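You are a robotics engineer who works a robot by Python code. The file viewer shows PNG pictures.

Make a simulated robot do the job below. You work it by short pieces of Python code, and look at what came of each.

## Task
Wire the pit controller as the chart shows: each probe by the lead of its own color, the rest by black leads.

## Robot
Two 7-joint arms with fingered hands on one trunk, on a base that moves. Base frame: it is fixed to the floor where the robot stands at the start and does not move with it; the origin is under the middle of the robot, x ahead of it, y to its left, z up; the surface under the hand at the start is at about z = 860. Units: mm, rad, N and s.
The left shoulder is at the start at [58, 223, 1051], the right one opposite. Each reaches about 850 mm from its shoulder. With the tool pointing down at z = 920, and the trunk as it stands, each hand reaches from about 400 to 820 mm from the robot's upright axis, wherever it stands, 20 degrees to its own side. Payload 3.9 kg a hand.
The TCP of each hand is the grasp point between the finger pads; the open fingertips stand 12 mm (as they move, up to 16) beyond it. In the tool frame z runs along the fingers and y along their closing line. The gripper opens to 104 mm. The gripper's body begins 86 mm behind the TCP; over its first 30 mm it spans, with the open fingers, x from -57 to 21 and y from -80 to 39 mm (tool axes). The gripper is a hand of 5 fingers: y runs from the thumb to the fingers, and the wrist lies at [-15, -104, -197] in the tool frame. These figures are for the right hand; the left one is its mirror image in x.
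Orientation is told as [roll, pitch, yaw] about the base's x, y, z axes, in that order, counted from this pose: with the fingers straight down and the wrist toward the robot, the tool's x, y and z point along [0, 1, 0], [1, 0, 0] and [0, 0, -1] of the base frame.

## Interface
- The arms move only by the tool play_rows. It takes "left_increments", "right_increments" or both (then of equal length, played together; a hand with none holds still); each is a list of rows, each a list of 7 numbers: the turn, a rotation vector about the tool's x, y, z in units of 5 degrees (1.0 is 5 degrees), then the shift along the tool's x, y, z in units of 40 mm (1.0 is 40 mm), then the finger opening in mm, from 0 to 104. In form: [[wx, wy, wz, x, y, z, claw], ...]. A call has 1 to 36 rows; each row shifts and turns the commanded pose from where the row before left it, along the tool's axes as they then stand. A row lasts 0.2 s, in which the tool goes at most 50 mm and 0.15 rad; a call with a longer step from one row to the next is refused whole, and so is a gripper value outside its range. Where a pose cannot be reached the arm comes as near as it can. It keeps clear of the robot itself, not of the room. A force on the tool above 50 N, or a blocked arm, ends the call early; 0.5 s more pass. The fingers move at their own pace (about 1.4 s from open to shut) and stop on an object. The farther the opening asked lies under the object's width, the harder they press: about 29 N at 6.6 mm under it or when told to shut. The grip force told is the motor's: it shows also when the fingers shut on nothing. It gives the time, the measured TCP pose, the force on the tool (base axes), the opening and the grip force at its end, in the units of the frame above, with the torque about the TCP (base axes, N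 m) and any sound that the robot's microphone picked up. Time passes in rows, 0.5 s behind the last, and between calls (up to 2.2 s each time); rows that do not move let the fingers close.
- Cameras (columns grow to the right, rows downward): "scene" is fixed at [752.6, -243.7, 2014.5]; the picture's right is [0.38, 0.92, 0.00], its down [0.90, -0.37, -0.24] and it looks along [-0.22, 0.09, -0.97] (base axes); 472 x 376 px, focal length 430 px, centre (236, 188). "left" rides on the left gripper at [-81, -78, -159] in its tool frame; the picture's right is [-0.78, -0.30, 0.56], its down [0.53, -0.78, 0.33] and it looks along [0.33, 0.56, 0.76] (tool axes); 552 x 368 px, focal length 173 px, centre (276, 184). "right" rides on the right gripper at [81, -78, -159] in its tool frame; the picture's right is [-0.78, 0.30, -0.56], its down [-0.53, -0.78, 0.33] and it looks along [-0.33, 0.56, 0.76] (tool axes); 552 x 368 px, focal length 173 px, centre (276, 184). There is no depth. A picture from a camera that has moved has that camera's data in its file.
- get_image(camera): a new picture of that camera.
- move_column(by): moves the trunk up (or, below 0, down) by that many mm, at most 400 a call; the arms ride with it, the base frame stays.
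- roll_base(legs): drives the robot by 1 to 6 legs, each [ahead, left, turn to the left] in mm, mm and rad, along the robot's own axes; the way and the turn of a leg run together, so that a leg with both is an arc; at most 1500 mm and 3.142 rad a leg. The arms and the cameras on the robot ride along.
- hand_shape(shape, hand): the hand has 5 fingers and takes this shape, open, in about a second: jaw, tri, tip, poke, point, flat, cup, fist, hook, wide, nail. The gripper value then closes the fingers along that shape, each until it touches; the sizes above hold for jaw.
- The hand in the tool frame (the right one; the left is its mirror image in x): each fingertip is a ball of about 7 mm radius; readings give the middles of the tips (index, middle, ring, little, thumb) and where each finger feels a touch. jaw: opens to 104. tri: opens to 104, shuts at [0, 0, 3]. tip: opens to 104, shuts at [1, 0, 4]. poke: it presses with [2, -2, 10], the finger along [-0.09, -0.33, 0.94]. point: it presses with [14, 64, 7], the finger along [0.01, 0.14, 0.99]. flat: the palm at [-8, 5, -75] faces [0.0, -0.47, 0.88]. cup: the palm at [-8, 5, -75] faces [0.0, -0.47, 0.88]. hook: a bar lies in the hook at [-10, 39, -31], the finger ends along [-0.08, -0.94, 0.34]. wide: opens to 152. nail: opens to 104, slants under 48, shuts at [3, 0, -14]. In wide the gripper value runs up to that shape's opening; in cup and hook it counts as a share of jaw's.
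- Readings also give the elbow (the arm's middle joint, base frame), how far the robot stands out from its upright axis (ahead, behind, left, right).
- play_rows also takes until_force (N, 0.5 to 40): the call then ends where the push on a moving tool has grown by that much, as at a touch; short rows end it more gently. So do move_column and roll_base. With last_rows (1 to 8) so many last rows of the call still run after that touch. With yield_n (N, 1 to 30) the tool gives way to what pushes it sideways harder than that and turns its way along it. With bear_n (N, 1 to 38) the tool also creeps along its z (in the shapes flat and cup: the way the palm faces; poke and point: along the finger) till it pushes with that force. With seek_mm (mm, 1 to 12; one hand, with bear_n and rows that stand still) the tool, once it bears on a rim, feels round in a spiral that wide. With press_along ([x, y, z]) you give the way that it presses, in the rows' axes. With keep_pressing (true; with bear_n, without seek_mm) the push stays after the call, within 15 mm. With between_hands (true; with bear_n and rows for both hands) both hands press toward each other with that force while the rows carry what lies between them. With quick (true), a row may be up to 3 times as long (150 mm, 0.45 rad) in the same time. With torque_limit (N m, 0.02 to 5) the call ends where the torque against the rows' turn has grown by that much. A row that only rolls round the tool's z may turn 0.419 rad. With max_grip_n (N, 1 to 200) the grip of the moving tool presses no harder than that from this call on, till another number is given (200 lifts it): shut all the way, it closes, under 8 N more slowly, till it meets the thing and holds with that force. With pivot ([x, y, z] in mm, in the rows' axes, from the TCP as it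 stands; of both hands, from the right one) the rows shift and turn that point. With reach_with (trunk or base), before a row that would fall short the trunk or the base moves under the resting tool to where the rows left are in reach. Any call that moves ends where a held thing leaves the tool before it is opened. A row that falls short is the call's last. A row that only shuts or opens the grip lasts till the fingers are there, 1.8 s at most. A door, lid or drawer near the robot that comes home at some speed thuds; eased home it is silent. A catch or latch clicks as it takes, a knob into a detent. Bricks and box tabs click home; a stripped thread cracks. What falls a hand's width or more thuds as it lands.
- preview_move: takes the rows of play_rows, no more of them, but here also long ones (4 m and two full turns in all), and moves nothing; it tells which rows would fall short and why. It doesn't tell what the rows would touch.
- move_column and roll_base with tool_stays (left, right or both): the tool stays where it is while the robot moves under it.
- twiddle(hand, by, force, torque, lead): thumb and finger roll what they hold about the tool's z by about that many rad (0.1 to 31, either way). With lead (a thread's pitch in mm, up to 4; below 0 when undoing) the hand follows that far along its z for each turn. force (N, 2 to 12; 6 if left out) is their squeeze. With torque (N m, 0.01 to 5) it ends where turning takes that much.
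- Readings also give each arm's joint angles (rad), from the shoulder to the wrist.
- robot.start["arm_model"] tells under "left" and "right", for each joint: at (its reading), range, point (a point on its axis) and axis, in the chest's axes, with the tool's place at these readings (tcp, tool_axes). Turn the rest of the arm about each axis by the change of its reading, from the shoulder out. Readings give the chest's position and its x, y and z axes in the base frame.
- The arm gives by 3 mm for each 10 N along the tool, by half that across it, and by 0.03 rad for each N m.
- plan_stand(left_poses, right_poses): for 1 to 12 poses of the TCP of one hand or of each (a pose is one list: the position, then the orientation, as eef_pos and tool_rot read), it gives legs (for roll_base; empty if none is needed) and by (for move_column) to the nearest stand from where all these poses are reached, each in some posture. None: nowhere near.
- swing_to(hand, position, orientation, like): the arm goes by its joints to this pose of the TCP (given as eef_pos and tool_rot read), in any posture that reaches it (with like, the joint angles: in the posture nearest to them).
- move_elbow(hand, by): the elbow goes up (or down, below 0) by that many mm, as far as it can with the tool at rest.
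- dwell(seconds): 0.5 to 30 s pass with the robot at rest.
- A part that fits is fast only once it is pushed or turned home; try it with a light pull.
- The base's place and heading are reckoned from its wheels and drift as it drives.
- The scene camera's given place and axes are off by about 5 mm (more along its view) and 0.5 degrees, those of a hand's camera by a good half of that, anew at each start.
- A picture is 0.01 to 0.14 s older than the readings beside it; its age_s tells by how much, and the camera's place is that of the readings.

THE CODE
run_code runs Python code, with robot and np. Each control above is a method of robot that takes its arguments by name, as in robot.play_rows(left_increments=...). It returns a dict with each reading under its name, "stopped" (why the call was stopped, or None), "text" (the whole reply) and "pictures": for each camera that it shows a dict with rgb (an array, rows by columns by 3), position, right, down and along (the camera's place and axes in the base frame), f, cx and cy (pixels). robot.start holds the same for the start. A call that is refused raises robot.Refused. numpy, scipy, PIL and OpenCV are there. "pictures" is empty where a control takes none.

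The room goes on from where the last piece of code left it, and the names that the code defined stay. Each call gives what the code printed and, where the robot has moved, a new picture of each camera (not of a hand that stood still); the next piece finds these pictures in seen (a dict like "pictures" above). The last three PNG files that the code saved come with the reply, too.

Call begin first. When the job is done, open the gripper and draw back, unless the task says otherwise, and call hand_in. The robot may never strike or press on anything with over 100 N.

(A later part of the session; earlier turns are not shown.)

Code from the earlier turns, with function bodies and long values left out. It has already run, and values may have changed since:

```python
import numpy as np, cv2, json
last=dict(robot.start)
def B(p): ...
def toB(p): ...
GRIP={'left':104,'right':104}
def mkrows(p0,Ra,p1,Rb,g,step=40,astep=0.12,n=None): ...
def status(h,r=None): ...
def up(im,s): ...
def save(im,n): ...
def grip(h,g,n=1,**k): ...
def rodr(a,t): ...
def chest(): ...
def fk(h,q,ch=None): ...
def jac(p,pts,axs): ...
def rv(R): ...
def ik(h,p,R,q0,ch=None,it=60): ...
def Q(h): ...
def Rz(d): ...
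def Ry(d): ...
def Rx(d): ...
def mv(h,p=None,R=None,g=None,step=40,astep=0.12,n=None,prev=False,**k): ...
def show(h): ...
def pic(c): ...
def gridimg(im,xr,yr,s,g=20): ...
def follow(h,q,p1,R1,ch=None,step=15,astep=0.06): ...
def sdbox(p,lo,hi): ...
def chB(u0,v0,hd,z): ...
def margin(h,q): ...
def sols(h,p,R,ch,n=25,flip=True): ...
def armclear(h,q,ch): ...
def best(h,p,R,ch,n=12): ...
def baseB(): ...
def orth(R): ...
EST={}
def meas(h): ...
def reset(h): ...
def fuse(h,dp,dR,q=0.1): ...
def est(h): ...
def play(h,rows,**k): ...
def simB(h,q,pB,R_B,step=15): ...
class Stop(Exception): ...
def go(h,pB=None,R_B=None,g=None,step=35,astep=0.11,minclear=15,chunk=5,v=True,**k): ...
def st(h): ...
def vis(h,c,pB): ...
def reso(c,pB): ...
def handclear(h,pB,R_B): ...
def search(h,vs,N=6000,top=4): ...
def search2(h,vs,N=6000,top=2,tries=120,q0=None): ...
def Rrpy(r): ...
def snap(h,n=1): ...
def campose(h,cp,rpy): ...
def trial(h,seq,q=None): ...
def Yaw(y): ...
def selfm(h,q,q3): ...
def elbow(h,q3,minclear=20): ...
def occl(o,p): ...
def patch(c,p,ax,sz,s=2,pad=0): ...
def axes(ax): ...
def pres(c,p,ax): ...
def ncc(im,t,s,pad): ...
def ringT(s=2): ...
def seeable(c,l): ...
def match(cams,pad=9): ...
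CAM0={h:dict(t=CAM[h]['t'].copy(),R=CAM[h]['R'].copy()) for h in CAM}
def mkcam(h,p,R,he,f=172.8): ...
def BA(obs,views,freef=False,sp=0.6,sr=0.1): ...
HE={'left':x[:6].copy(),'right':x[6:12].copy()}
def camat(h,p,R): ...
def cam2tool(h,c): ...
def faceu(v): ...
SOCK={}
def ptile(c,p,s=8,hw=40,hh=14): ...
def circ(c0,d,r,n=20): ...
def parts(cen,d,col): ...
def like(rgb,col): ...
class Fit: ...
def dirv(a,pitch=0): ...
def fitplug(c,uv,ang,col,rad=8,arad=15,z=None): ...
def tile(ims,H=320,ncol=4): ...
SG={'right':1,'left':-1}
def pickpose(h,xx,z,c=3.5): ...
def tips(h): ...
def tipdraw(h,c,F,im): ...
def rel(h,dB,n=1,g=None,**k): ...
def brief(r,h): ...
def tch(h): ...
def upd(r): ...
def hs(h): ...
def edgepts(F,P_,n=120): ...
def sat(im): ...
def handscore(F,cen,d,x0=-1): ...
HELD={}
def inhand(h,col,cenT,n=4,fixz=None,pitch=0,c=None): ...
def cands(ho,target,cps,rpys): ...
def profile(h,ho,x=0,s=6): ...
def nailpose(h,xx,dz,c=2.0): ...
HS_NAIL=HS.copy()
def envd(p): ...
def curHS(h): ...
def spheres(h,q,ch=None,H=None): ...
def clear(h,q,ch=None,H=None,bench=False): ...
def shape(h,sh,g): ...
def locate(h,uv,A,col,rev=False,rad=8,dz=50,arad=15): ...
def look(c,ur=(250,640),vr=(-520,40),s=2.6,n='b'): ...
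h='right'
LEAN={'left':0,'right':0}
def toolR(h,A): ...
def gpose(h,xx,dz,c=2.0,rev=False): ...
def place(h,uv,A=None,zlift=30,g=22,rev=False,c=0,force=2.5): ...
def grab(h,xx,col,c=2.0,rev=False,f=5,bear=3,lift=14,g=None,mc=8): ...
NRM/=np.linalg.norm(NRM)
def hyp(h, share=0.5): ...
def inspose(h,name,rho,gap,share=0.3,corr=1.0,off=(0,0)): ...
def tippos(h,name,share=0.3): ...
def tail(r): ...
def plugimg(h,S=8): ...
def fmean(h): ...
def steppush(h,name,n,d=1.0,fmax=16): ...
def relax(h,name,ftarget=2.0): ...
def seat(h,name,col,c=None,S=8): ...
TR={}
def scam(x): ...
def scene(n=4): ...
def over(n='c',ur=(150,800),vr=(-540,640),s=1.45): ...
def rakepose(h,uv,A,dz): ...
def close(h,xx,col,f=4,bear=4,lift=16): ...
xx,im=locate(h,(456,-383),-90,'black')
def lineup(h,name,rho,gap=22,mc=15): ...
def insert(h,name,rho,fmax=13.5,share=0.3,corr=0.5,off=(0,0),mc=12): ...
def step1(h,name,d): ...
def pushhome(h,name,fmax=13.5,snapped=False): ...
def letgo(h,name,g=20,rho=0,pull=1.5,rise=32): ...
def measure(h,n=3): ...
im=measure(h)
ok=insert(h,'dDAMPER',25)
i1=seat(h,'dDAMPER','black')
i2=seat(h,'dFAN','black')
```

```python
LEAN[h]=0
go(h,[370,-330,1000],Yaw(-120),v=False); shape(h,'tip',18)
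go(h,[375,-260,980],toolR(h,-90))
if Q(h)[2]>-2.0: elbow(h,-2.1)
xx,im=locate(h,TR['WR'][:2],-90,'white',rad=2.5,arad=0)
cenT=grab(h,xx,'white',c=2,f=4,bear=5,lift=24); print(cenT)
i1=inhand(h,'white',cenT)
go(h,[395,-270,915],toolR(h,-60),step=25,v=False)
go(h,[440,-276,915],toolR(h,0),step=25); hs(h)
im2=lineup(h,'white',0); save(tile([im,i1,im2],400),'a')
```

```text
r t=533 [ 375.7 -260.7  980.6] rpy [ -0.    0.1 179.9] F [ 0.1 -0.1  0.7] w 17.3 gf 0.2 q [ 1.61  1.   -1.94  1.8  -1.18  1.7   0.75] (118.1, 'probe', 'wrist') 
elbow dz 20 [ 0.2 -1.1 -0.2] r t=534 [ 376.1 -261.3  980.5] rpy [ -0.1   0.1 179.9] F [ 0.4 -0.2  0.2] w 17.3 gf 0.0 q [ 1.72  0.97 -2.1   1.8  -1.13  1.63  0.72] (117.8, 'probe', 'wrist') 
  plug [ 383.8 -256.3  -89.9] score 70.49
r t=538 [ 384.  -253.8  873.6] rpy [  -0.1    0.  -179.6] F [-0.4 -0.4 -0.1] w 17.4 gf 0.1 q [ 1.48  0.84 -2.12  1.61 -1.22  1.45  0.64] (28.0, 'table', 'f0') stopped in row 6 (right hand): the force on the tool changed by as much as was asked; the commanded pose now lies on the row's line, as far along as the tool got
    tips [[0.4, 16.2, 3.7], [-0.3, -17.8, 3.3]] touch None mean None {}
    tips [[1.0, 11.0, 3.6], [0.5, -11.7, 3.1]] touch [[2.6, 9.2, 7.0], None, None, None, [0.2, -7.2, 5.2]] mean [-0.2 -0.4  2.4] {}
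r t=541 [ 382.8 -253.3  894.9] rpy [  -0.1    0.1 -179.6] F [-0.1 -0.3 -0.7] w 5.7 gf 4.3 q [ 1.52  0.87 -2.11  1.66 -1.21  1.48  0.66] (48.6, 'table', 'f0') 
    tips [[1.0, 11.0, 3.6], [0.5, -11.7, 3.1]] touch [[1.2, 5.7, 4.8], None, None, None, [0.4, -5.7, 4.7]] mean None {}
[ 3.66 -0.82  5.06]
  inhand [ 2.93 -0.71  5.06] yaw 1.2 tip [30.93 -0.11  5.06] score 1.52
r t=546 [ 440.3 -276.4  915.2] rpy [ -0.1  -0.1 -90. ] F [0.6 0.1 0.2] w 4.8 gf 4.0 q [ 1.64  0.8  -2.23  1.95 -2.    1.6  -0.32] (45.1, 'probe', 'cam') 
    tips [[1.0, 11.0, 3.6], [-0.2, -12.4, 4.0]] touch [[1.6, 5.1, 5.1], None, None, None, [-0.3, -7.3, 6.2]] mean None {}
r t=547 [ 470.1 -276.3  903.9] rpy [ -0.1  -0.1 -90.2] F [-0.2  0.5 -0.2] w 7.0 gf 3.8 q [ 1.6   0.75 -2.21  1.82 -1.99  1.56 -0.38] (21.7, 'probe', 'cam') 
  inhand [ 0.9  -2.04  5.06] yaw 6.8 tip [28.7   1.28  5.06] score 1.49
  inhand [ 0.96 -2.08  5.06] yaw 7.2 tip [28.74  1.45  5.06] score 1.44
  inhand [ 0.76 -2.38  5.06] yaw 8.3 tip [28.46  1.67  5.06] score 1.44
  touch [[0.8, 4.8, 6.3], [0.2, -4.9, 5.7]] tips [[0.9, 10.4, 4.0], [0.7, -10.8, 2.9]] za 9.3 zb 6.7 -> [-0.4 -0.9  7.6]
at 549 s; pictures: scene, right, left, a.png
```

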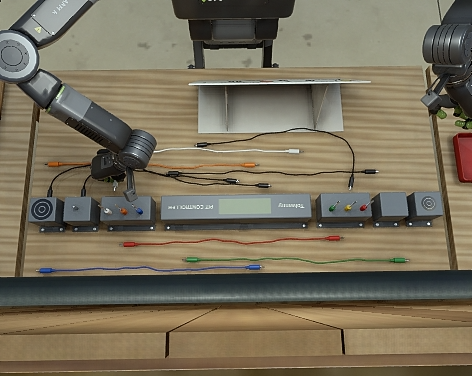

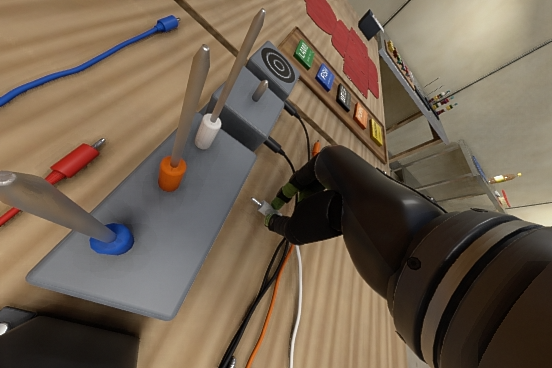

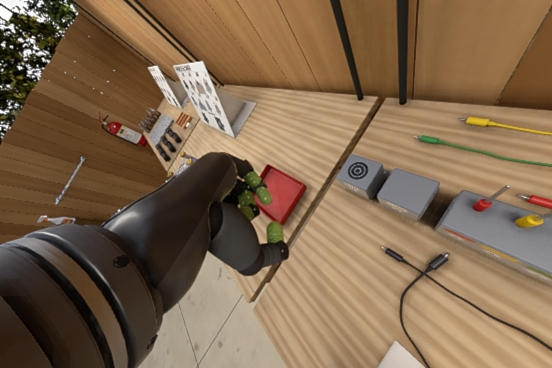

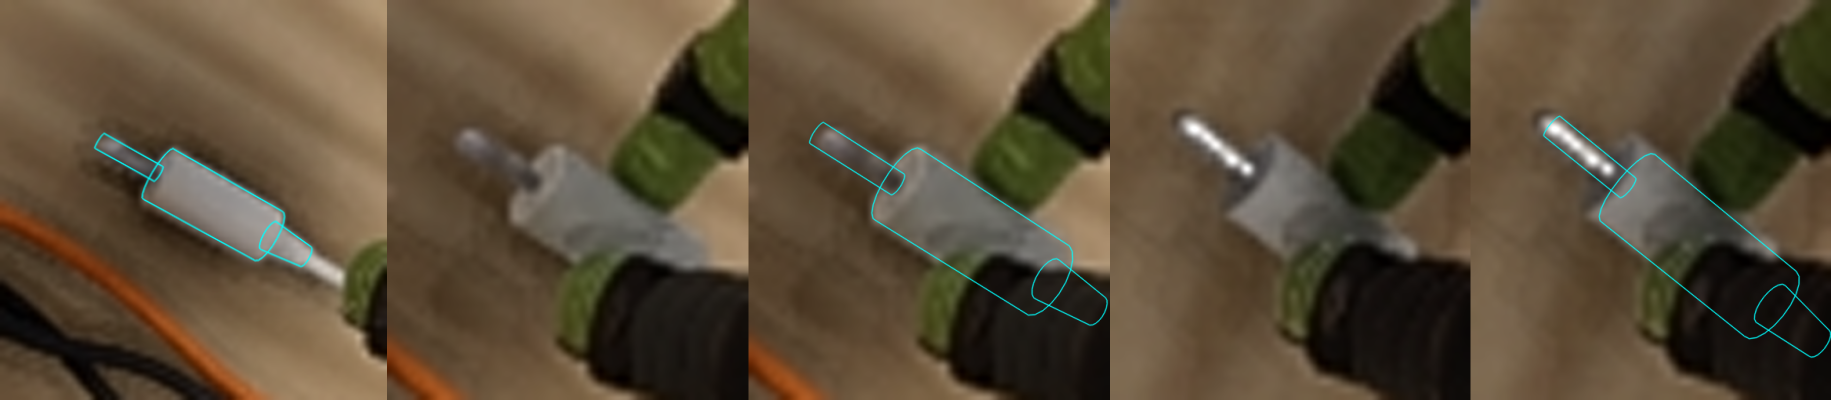

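```python
go(h,[400,-280,905],toolR(h,-10),step=35,v=False)
go(h,[350,-290,890],toolR(h,-80),step=35); hs(h)
place(h,[345,-295],-85,g=18)
go(h,[345,-280,990],toolR(h,-85),v=False); shape(h,'nail',22)
xx,im=locate(h,(345,-295),-85,'white',rad=10,arad=30); save(tile([im],400),'a'); look(snap(h))
print(simB(h,Q(h),*gpose(h,xx,0,3))[1:])
```

```text
r t=554 [ 349.9 -290.4  890.1] rpy [  -0.     0.  -169.9] F [ 0.3 -1.1  0.4] w 5.8 gf 4.5 q [ 1.48  0.99 -2.07  1.78 -1.38  1.55  0.56] (42.5, 'table', 'f0') 
    tips [[0.9, 10.4, 4.0], [0.0, -10.0, 3.5]] touch [[1.5, 5.3, 6.2], None, None, None, [-0.5, -5.3, 5.4]] mean None {}
r t=556 [ 346.3 -293.7  876.2] rpy [  -0.     0.1 -175.2] F [-0.5  0.4 -0.5] w 5.8 gf 3.5 q [ 1.44  1.01 -2.06  1.75 -1.36  1.51  0.59] (29.0, 'table', 'f0') stopped in row 4 (right hand): the force on the tool changed by as much as was asked; the commanded pose now lies on the row's line, as far along as the tool got
    tips [[-0.3, 16.1, 3.6], [-0.3, -17.1, 3.0]] touch None mean None {}
  plug [ 342.1 -312.1  -68.4] score 65.91
(True, (24.5, 'table', 'f0'), 0.44520328053773084)
at 565 s; pictures: scene, right, a.png, b.png
```

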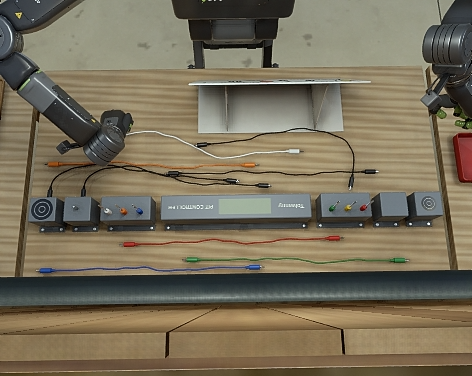

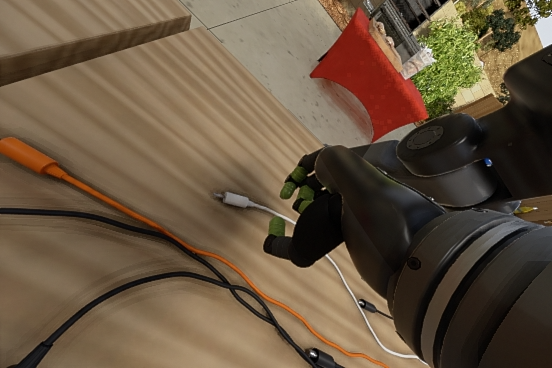

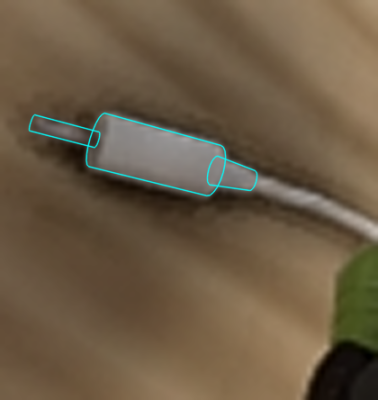

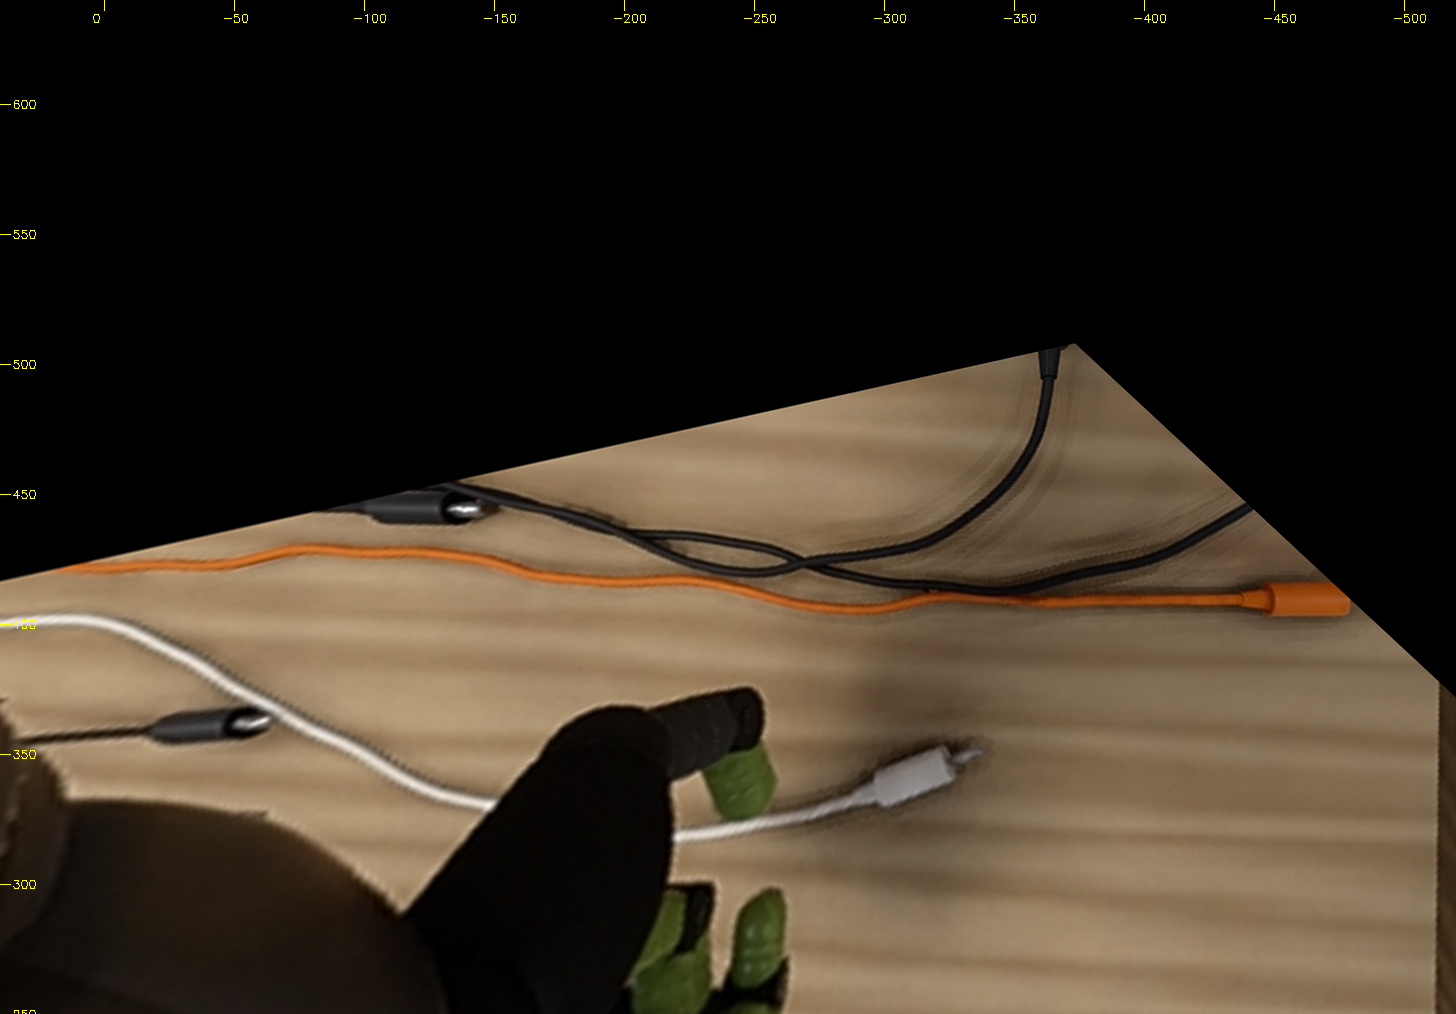

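```python
DONE=['dFAN','dDAMPER']
_envd=envd
def envd(p):
    d=_envd(p); L=[np.full(len(p),1e3)]
    for n in DONE:
        s=SOCK[n]; rr=np.hypot(p[:,1]-s[1],p[:,2]-s[2])
        for u0,u1,r in ((s[0]-28,s[0],6),(s[0]-42,s[0]-28,3)):
            a=np.maximum(np.maximum(u0-p[:,0],p[:,0]-u1),0); L.append(np.where(a>0,np.hypot(a,np.maximum(rr-r,0)),rr-r))
    d['plug']=np.min(L,0); return d
# nail spheres as when holding a plug (from the profile pictures)
HS_NAIL[[0,1,2,14,15,16]]=[(3,11,-14,7),(3,26,-18,7.5),(5,42,-39,10),(2,-33,-21,8.5),(2,-38,-38,9.5),(3,-44,-55,10.5)]
def clear(h,q,ch=None,H=None,bench=False):
    C,r,nm=spheres(h,q,ch,H); Cb=C if bench else toB(C)
    if ch is None: Cb=Cb+FKO[h]
    best=(1e9,'','')
    for k,d in envd(Cb).items():
        d=d-r
        if k=='table': d[:20]+=25
        elif k in('dev','brace','plug'): d[:20]+=14
        i=int(np.argmin(d))
        if d[i]<best[0]: best=(round(float(d[i]),1),k,nm[i])
    return best
FKO={'left':np.zeros(3),'right':np.zeros(3)}
def rolls(h,name,rhos,col='white',q=None):
    H=HELD.get(h); s=SG[h]; HELD[h]=dict(cen=np.array([s*6,-1.8,-13.]),d=np.array([s,0,0.]),tip=np.array([s*34,-1.8,-13.]),col='white')
    for rho in rhos:
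        q1=simB(h,Q(h) if q is None else q,*inspose(h,name,rho,30,corr=0),step=30)[0][-1]
        qs,ok,cl,mg=simB(h,q1,*inspose(h,name,rho,-16,corr=0)); 
        C,r,nm=spheres(h,qs[-1]); d=envd(toB(C))
        print(' ',name,rho,ok,cl,round(mg,2),qs[-1],{k:round(float((v-r).min())) for k,v in d.items() if k in('plug','probe','chart','table')})
    if H is None: HELD.pop(h)
    else: HELD[h]=H
rolls(h,'white',(-25,-20,-10,20,35))
xx,im=locate(h,xx[:2],xx[2],'white',rad=2.5,arad=0)
cenT=grab(h,xx,'white',c=3,f=5,bear=3,lift=22); play(h,[[0,0,0,0,0,0,0]],max_grip_n=12)
save(tile([im,inhand(h,'white',cenT)],400),'a')
```

```text
white -25 True (14.7, 'dev', 'f17') 0.19 [ 1.5   0.39 -2.35  1.48 -1.98  1.78 -0.31] {'table': 24, 'probe': 35, 'chart': 137, 'plug': 51}
  white -20 True (18.1, 'dev', 'f17') 0.24 [ 1.51  0.45 -2.31  1.53 -1.99  1.73 -0.33] {'table': 27, 'probe': 31, 'chart': 143, 'plug': 49}
  white -10 True (6.1, 'probe', 'cam') 0.3 [ 1.54  0.57 -2.25  1.6  -1.99  1.63 -0.39] {'table': 33, 'probe': 13, 'chart': 154, 'plug': 41}
  white 20 True (14.1, 'dev', 'f4') 0.49 [ 1.52  0.89 -2.05  1.66 -1.87  1.28 -0.69] {'table': 26, 'probe': 28, 'chart': 206, 'plug': 21}
  white 35 True (10.0, 'dev', 'f6') 0.58 [ 1.46  1.01 -1.97  1.61 -1.68  1.11 -0.92] {'table': 19, 'probe': 29, 'chart': 238, 'plug': 9}
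  plug [ 342.9 -312.1  -68.9] score 70.73
r t=569 [ 339.3 -305.5  853.4] rpy [  -0.1    0.3 -158.7] F [ 0.  -0.3  0.2] w 21.9 gf 0.1 q [ 1.39  0.98 -2.09  1.77 -1.54  1.52  0.42] (25.3, 'table', 'f0') stopped in row 6 (right hand): the force on the tool changed by as much as was asked; the commanded pose now lies on the row's line, as far along as the tool got
    tips [[2.0, 18.1, -13.8], [1.7, -19.4, -14.8]] touch None mean None {}
    tips [[3.6, 8.8, -13.9], [3.1, -13.5, -16.4]] touch [[4.1, 4.2, -14.4], None, None, None, [2.5, -7.7, -15.2]] mean [ 0.1 -0.   1.4] {}
r t=573 [ 339.8 -306.4  874.1] rpy [  -0.1    0.2 -158.8] F [ 0.1 -0.9 -0.3] w 7.4 gf 4.5 q [ 1.42  1.01 -2.08  1.81 -1.52  1.56  0.43] (43.8, 'table', 'f0') 
    tips [[3.6, 8.8, -13.9], [2.9, -13.0, -14.6]] touch [[3.8, 4.7, -13.4], None, None, None, [3.3, -5.9, -14.6]] mean None {}
  inhand [  6.04  -1.94 -13.96] yaw -7.4 tip [ 33.8   -5.56 -13.96] score 1.57
at 574 s; pictures: scene, right, a.png
```

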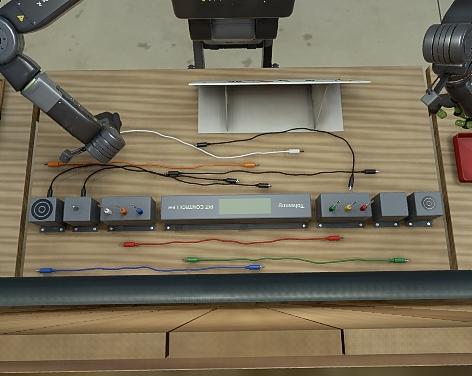

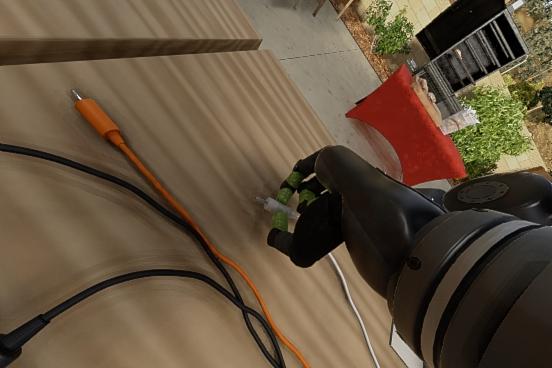

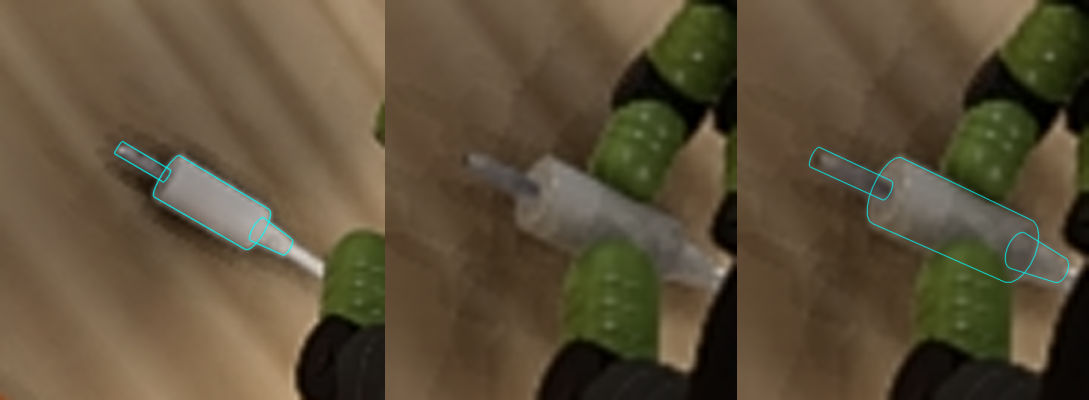

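```python
HELD[h].update(d=np.array([1,0,0.]),tip=HELD[h]['cen']+[28,0,0])
go(h,[380,-295,900],toolR(h,-35),step=25,v=False)
go(h,[430,-276,895],Rx(-15)@toolR(h,0),step=25); hs(h)
im=lineup(h,'white',-20); save(tile([im],400),'a')
```

```text
r t=578 [ 429.7 -275.4  894.6] rpy [ -0.1 -15.  -90. ] F [-0.9 -0.   0.1] w 5.7 gf 12.0 q [ 1.52  0.61 -2.28  1.87 -2.03  1.78 -0.15] (44.8, 'probe', 'cam') 
    tips [[3.7, 8.5, -14.2], [2.0, -13.8, -14.9]] touch [[2.2, 4.3, -11.9], None, None, None, [1.6, -8.1, -13.1]] mean None {}
r t=579 [ 466.8 -283.   886.3] rpy [  0.  -20.1 -90.4] F [ 0.8  0.1 -0.2] w 5.7 gf 11.7 q [ 1.49  0.52 -2.29  1.68 -2.03  1.8  -0.23] (27.6, 'probe', 'cam') 
  inhand [  5.24  -2.19 -13.96] yaw -2.3 tip [ 33.22  -3.31 -13.96] score 1.19
  inhand [  5.17  -2.14 -13.96] yaw -2.2 tip [ 33.15  -3.23 -13.96] score 1.18
  inhand [  5.22  -2.13 -13.96] yaw -2.4 tip [ 33.2   -3.28 -13.96] score 1.18
  touch [[2.3, 4.0, -12.2], [1.8, -8.2, -12.9]] tips [[3.7, 8.5, -14.2], [2.0, -13.8, -14.9]] za -14.1 zb -13.3 -> [  5.   -1.9 -13.5]
at 580 s; pictures: scene, right, a.png
```

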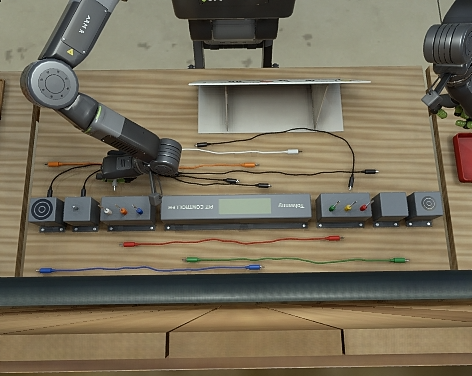

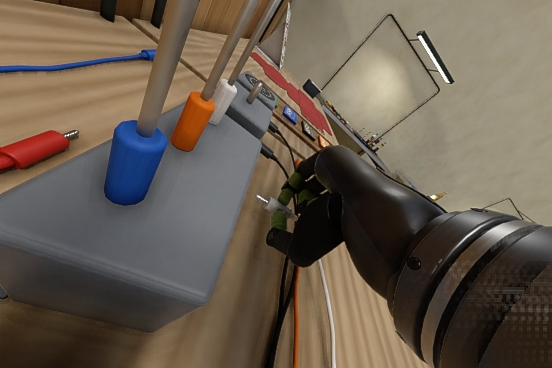

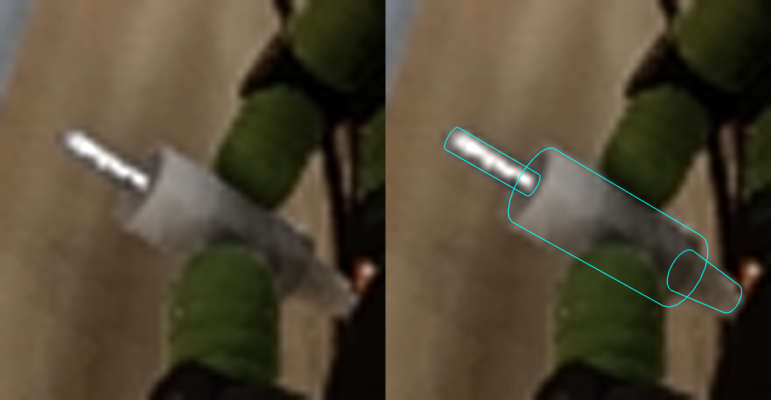

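```python
ok=insert(h,'white',-20,share=0.0); print(ok); st(h); hs(h)
save(tile([plugimg(h)],400),'a')
```

```text
end clearance (19.5, 'dev', 'f17') 0.22
  start [-4.1 -0.1  0.1]
  touch at [-0.2 -0.3  0.3] 
   d 0.1 F [-2.5  0.2  0.4] w 5.0  
   d 0.7 F [-4.6 -0.1 -0. ] w 4.9  
   d 1.6 F [-6.  -0.7  1.2] w 4.7  
   d 1.8 F [-6.8 -0.2  1.1] w 4.7  
   d 2.5 F [-7.7  0.9  1. ] w 4.7  
   d 3.1 F [-9.5  0.4  1.5] w 4.7  
   d 3.7 F [-10.6  -0.5   1.9] w 4.4  
   d 5.2 F [-10.   -0.9   2.1] w 4.4  
   d 6.1 F [-10.3   0.5   1.5] w 4.7  
   d 7.9 F [-8.7  1.   1.1] w 3.9  
   d 9.0 F [-9.7  1.8  1. ] w 3.6  
   d 10.9 F [-7.5  0.7  0.6] w 2.9  
   d 12.4 F [-6.8  0.8  0.3] w 3.0  
   d 13.8 F [-7.8  0.4  0.8] w 3.0  
Traceback (most recent call last):
  File "code72", line 24, in insert
    return pushhome(h,name,fmax,snapped='snap' in str(r.get('heard','')))
  File "code72", line 32, in pushhome
    f,r=step1(h,name,1.2 if not snapped else 0.8)
        ~~~~~^^^^^^^^^^^^^^^^^^^^^^^^^^^^^^^^^^^^
  File "code72", line 27, in step1
    r=play(h,rows); f=fmean(h); EST[h]['var']+=0.1
                      ~~~~~^^^
  File "code61", line 2, in fmean
    def fmean(h): return toB(last[h+'_mean force'])
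                             ~~~~^^^^^^^^^^^^^^^^^
KeyError: 'right_mean force'
at 597 s; pictures: scene, right
```

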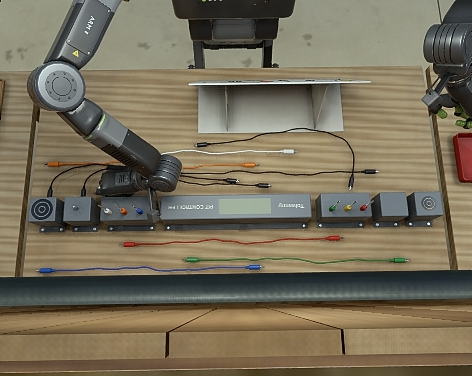

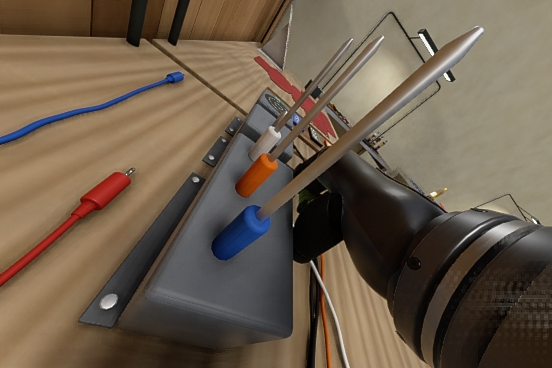

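```python
print(last['text'][last['text'].index('right_eef_pos'):]); st(h); hs(h); save(np.array(up(seen['right']['rgb'][120:300,220:400],5)),'a')
```

```text
right_eef_pos: [368.2, -450.5, 890.1]
right_tool_rot: [0.008, -0.347, -1.976]
right_ft_force: [-1.1, 0.5, 0.7]
right_ft_torque: [0.0, -0.03, 0.06]
right_gripper_width: 0.0
right_grasp_force: 16.0
right_shape: nail
right_fingertips: [[4.3, 3.2, -13.8], [-9.5, -2.7, -58.1], [-25.1, -4.2, -66.3], [-37.1, -5.8, -69.8], [3.6, -7.3, -16.3]]
right_touch: [-, -, -, -, [13.7, -35.6, -62.0]]
right_joint angles: [1.491, 0.475, -2.262, 1.513, -2.016, 1.761, -0.344]
right_elbow: [232.6, -421.6, 1240.0]
right joints allow a turn about the tool's z of: [3.84, -2.269]
trunk travel left (down, up): [-393.0, -2.0]
robot x, y, heading: [81.9, 27.0, -0.38]
stands out: [478.0, 298.0, 619.0, 438.0]
chest position: [54.4, 36.2, 1278.6]
chest axes: [[0.9282, -0.372, -0.0007], [0.372, 0.9282, -0.0011], [0.0011, 0.0007, 1.0]]
stopped in row 2 (right hand): the held thing left the tool; the commanded pose is now the measured one
r t=597 [ 508.6 -282.9  889.9] rpy [  0.5 -19.9 -91.6] F [-1.2  0.1  0.7] w 0.0 gf 16.0 q [ 1.49  0.47 -2.26  1.51 -2.02  1.76 -0.34] (15.4, 'dev', 'f16') stopped in row 2 (right hand): the held thing left the tool; the commanded pose is now the measured one
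    tips [[4.3, 3.2, -13.8], [3.6, -7.3, -16.3]] touch [None, None, None, None, [13.7, -35.6, -62.0]] mean None {}
at 597 s; pictures: a.png
```

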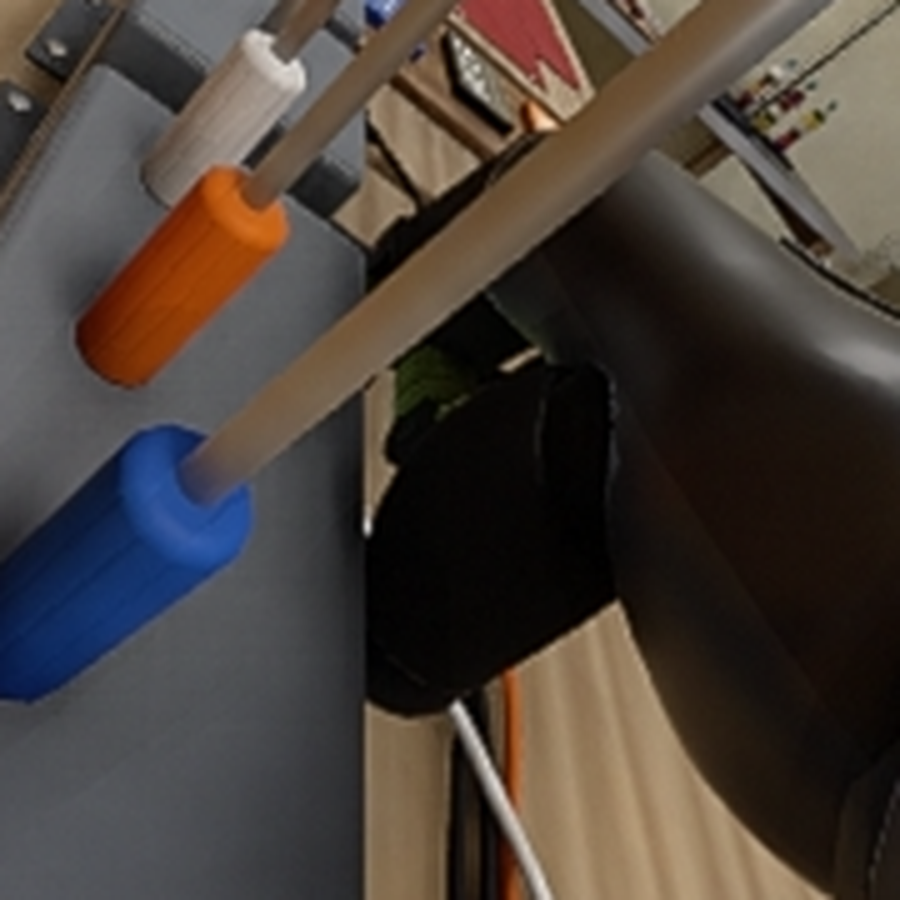

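```python
HELD.pop(h,None)
rel(h,[-12,0,4],n=2,g=14); zt=est(h)[1][:,2]; rel(h,-zt*50,n=3,g=20)
go(h,[420,-330,1000],Yaw(-70),g=22)
c=snap(h,3); look(c,(300,560),(-420,-60),3.8); over()
```

```text
r t=601 [ 420.5 -330.7 1000.5] rpy [  0.1  -0.3 -70.1] F [ 0.8  0.1 -0.7] w 21.4 gf 0.1 q [ 1.87  1.19 -2.23  2.24 -2.21  1.64 -0.81] (127.9, 'probe', 'f1')
at 601 s; pictures: scene, right, b.png, c.png
```

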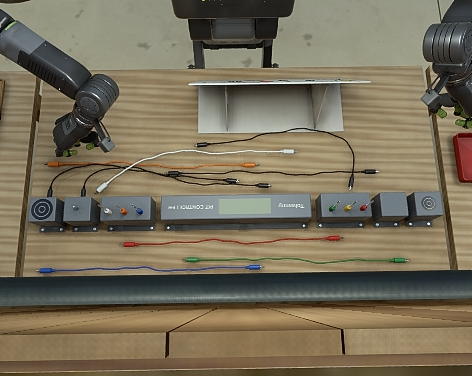

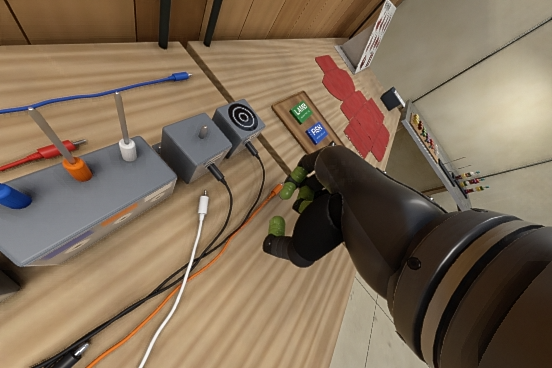

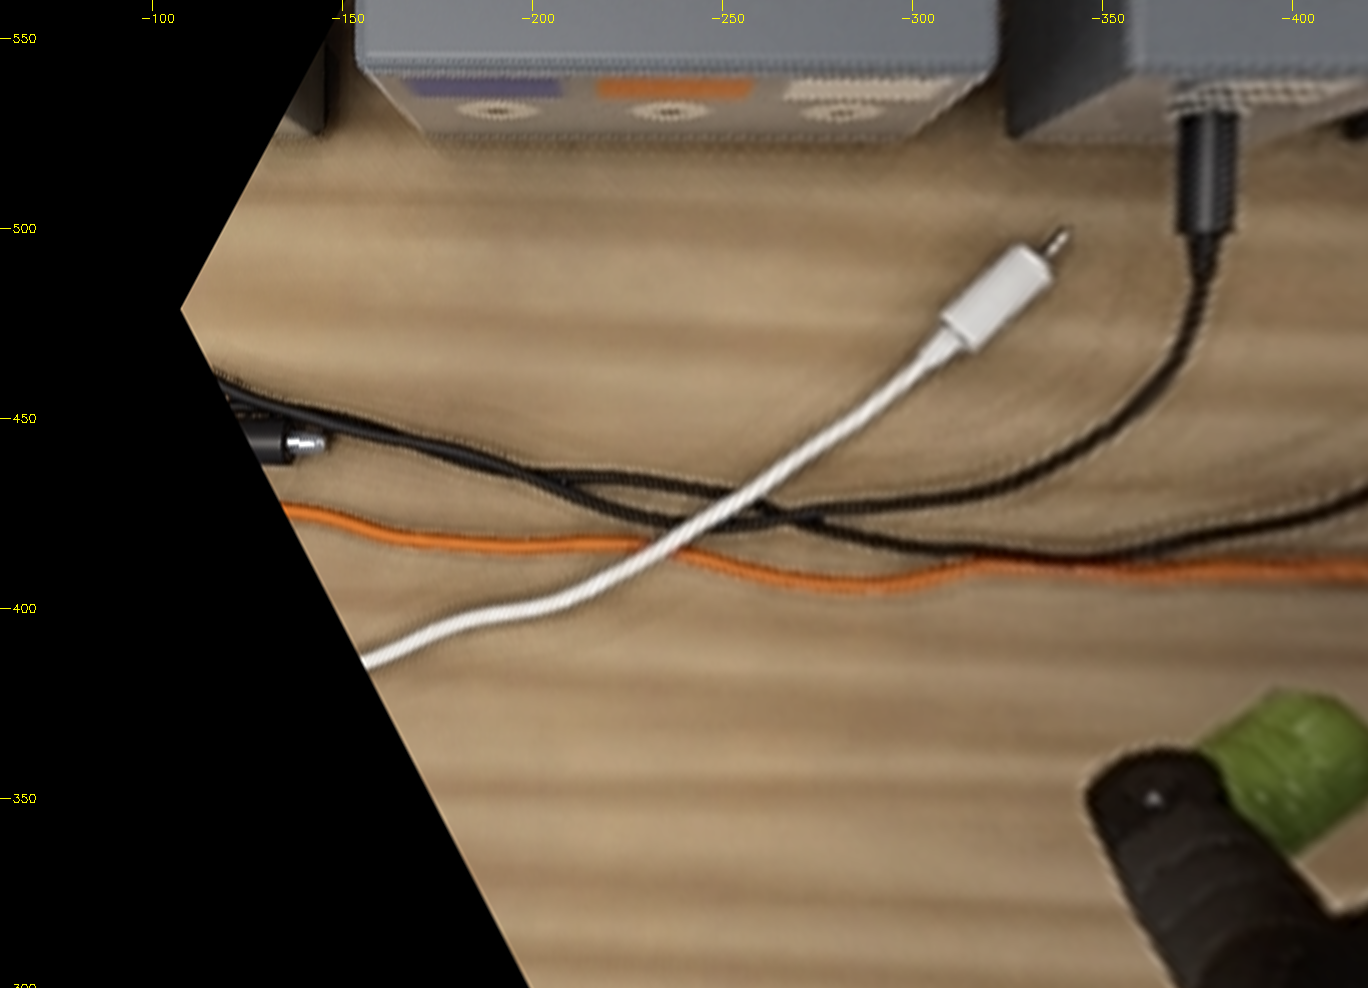

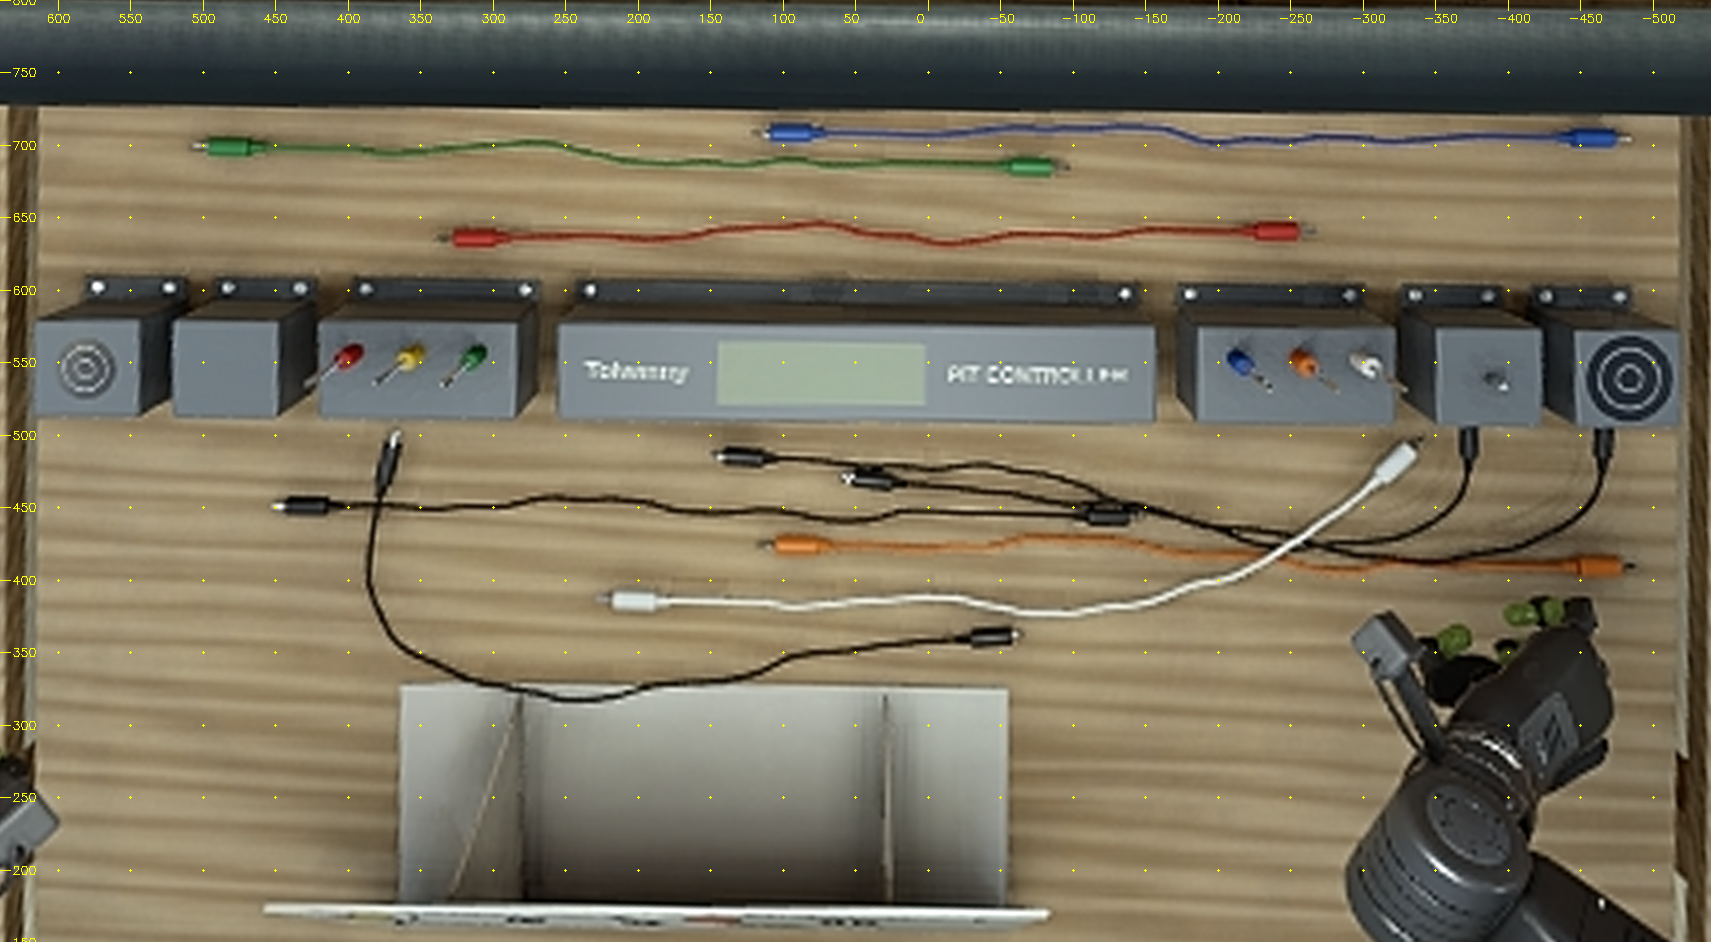

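```python
xx,sc,im=fitplug(c,(482,-322),-48,'white'); print(xx,sc)
shape(h,'tip',17)
for ln in (-40,-30,-20,20,30,40):
  for dA in (0,15):
    LEAN[h]=ln; x_=xx+[0,0,dA]; q1=simB(h,Q(h),*gpose(h,x_+[-40,0,0],120),step=40)[0][-1]; qs,ok,cl,mg=simB(h,q1,*gpose(h,x_,0,4),step=30); print(ln,dA,ok,clear(h,qs[-1]),round(mg,2))
```

```text
[ 481.3  -321.12  -47.52] 86.6915512084961
-40 0 True (24.5, 'table', 'f0') 0.05
-40 15 True (24.5, 'table', 'f0') 0.06
-30 0 True (21.7, 'probe', 'cam') 0.1
-30 15 True (24.8, 'table', 'f0') 0.14
-20 0 True (8.1, 'probe', 'cam') 0.16
-20 15 True (17.9, 'probe', 'cam') 0.2
20 0 True (-15.0, 'probe', 'wrist') 0.16
20 15 True (-19.7, 'probe', 'f21') 0.17
30 0 True (0.1, 'dev', 'f17') 0.09
30 15 True (-22.4, 'probe', 'f21') 0.1
40 0 False (-13.8, 'probe', 'f20') 0.0
40 15 True (-7.7, 'probe', 'fore') 0.03
at 604 s; pictures: scene, right
```

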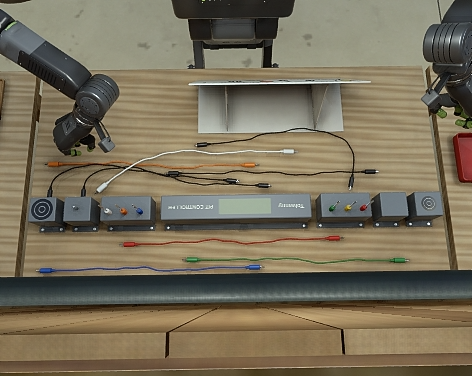

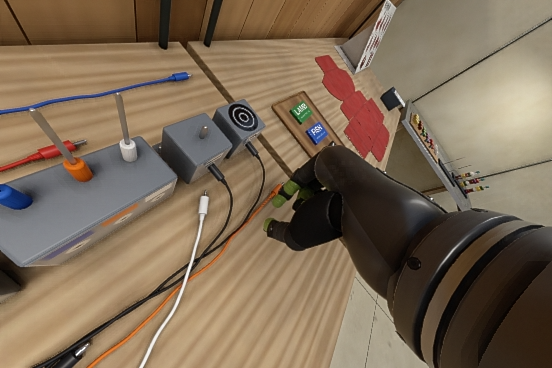

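```python
LEAN[h]=-30
go(h,*gpose(h,xx+[-50,0,0],120),v=False)
if Q(h)[2]>-2.05: elbow(h,-2.15)
xx,im=locate(h,xx[:2],xx[2],'white',rad=2.5,arad=0)
cenT=grab(h,xx,'white',c=2,f=4,bear=4,lift=24)
go(h,*gpose(h,np.array([420,-315,-55]),55),step=30,v=False)
LEAN[h]=-20
go(h,*gpose(h,np.array([350,-320,-70]),25),step=30); hs(h)
place(h,[340,-320],-70,g=18)
LEAN[h]=0
go(h,[335,-300,990],toolR(h,-70),v=False); shape(h,'nail',22)
xx,im2=locate(h,(340,-322),-70,'white',rad=15,arad=30); save(tile([im,im2],400),'a')
```

```text
plug [ 480.3 -321.6  -49.1] score 70.59
r t=612 [ 477.8 -318.   873.5] rpy [  30.    -0.1 -139.4] F [0.3 1.  0.3] w 16.3 gf 0.1 q [ 1.41  0.65 -2.15  1.57 -1.93  1.69  0.54] (23.5, 'probe', 'cam') stopped in row 5 (right hand): the force on the tool changed by as much as was asked; the commanded pose now lies on the row's line, as far along as the tool got
    tips [[1.4, 14.3, 3.4], [-0.2, -16.2, 2.6]] touch None mean None {}
    tips [[0.1, 10.4, 3.8], [0.1, -11.0, 2.8]] touch [[-0.5, 6.0, 6.0], None, None, None, [-0.8, -6.3, 4.8]] mean [-0.3  0.2  2. ] {}
r t=615 [ 478.1 -319.   887. ] rpy [  29.9   -0.1 -139.3] F [-0.5 -0.1 -0.1] w 0.0 gf 4.3 q [ 1.44  0.67 -2.14  1.6  -1.93  1.71  0.53] (36.1, 'probe', 'cam') stopped in row 3 (right hand): the held thing left the tool; the commanded pose is now the measured one
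    tips [[1.7, 5.8, 5.3], [-0.7, -7.4, 3.5]] touch None mean None {}
r t=618 [ 348.  -316.2  898.2] rpy [  20.1   -0.  -160.1] F [-0.2 -0.5  0.8] w 0.0 gf 4.1 q [ 1.41  0.93 -2.05  1.9  -1.69  1.74  0.82] (52.2, 'table', 'f0') 
    tips [[1.0, 5.7, 3.6], [-0.6, -5.4, 3.6]] touch None mean None {}
r t=620 [ 340.6 -317.9  874.3] rpy [  19.7    0.1 -160. ] F [-0.5  0.2  0.8] w 0.0 gf 4.3 q [ 1.37  0.92 -2.07  1.89 -1.72  1.68  0.82] (28.0, 'table', 'f0') stopped in row 5 (right hand): the force on the tool changed by as much as was asked; the commanded pose now lies on the row's line, as far along as the tool got
    tips [[-0.8, 16.5, 4.3], [-0.5, -17.3, 3.2]] touch None mean None {}
  plug [ 332.5 -319.4  -90.2] score 5.35
at 630 s; pictures: scene, right, a.png
```

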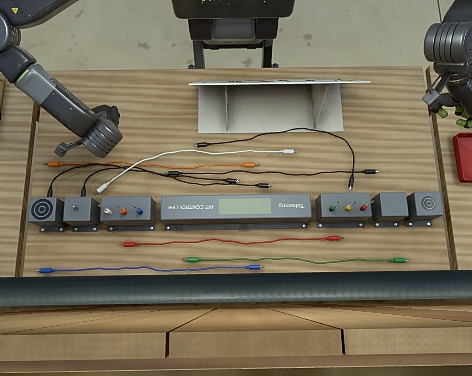

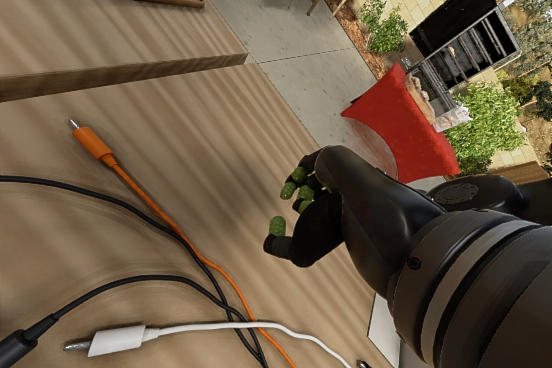

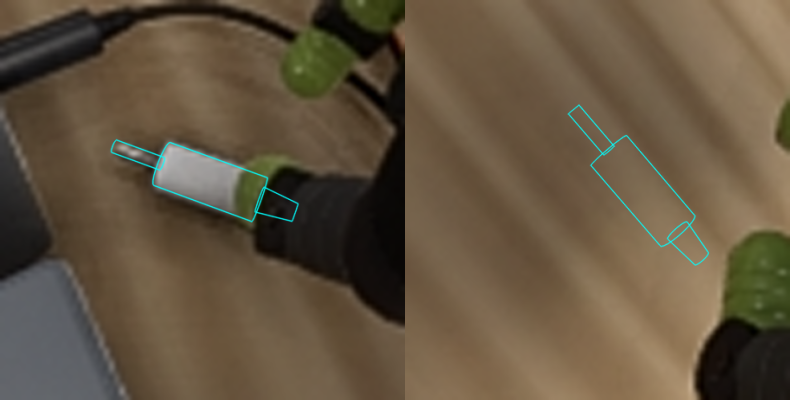

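```python
_grab=grab
def holding(h):
    t=last.get(h+'_touch'); return bool(t) and t[0] is not None and t[4] is not None and not last['stopped']
def grab(h,xx,col,**k):
    c=_grab(h,xx,col,**k)
    if not holding(h): HELD.pop(h,None); raise Stop('not holding')
    return c
go(h,[400,-320,1000],toolR(h,-50),v=False); shape(h,'tip',17)
c=snap(h,3); xx,sc,im=fitplug(c,(481,-321),-48,'white'); print(xx,sc)
for ln,dA in ((-22,0),(-22,8),(-18,10),(-15,15)):
    LEAN[h]=ln; x_=xx+[0,0,dA]; q1=simB(h,Q(h),*gpose(h,x_+[-40,0,0],120),step=40)[0][-1]; qs,ok,cl,mg=simB(h,q1,*gpose(h,x_,0,4),step=30); print(ln,dA,ok,clear(h,qs[-1]),round(mg,2))
save(tile([im],400),'a')
```

```text
[ 482.55 -320.75  -50.14] 95.01500701904297
-22 0 True (9.0, 'probe', 'cam') 0.16
-22 8 True (13.3, 'probe', 'cam') 0.17
-18 10 True (7.6, 'probe', 'cam') 0.18
-15 15 True (5.3, 'probe', 'cam') 0.2
at 634 s; pictures: scene, right, a.png
```

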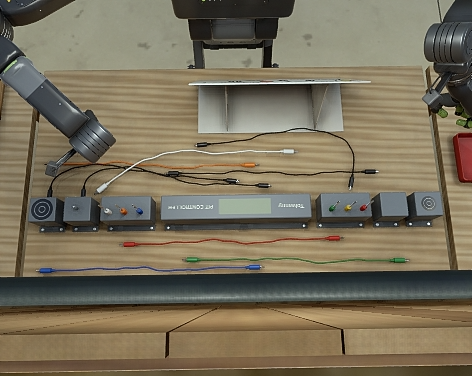

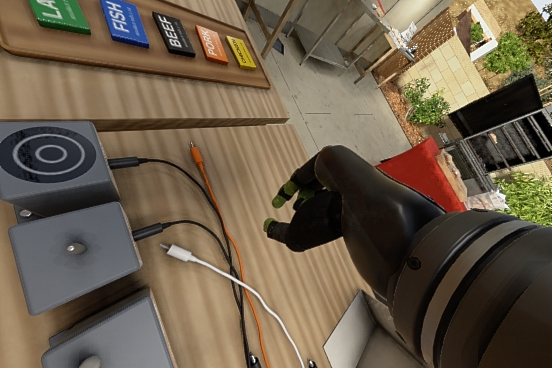

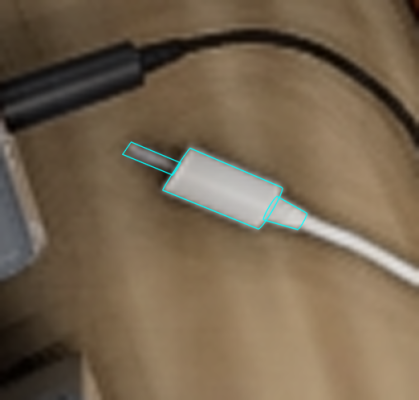

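```python
LEAN[h]=-24
go(h,*gpose(h,xx+[-50,0,6],120),v=False)
if Q(h)[2]>-2.05: elbow(h,-2.15)
x_=xx+[0,0,6]
go(h,*gpose(h,x_,50,10),v=False)
cenT=grab(h,x_,'white',c=2,f=2.5,bear=8,lift=14)
go(h,*gpose(h,np.array([420,-305,-55]),22),step=30); hs(h)
LEAN[h]=-20
go(h,*gpose(h,np.array([350,-315,-70]),15),step=30); hs(h)
place(h,[340,-315],-70,g=18)
LEAN[h]=0
go(h,[335,-300,990],toolR(h,-70),v=False); shape(h,'nail',22)
xx,im2=locate(h,(340,-320),-70,'white',rad=15,arad=30); save(tile([im2],400),'a')
```

```text
r t=641 [ 479.3 -317.8  872.7] rpy [  23.8   -0.2 -134.6] F [ 0.8 -0.1 -0.4] w 16.9 gf 0.0 q [ 1.41  0.69 -2.1   1.58 -1.94  1.67  0.38] (16.5, 'probe', 'cam') stopped in row 6 (right hand): the force on the tool changed by as much as was asked; the commanded pose now lies on the row's line, as far along as the tool got
    tips [[1.4, 15.1, 3.7], [-0.5, -15.9, 3.1]] touch None mean None {}
    tips [[1.1, 12.1, 3.2], [0.3, -11.0, 3.3]] touch [[0.5, 6.7, 5.3], None, None, None, [-3.8, -10.3, 8.6]] mean [-0.2  0.8  3.7] {}
r t=644 [ 481.4 -320.   883.1] rpy [  23.9   -0.3 -134.5] F [0.5 0.9 0.5] w 0.0 gf 2.3 q [ 1.43  0.7  -2.09  1.6  -1.94  1.69  0.37] (25.7, 'probe', 'cam') stopped in row 2 (right hand): the held thing left the tool; the commanded pose is now the measured one
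    tips [[0.8, 7.2, 5.7], [0.9, -6.3, 3.3]] touch None mean None {}
Traceback (most recent call last):
  File "code85", line 7, in <module>
    cenT=grab(h,x_,'white',c=2,f=2.5,bear=8,lift=14)
  File "code84", line 7, in grab
    if not holding(h): HELD.pop(h,None); raise Stop('not holding')
                                         ^^^^^^^^^^^^^^^^^^^^^^^^^
Stop: not holding
at 644 s; pictures: scene, right
```

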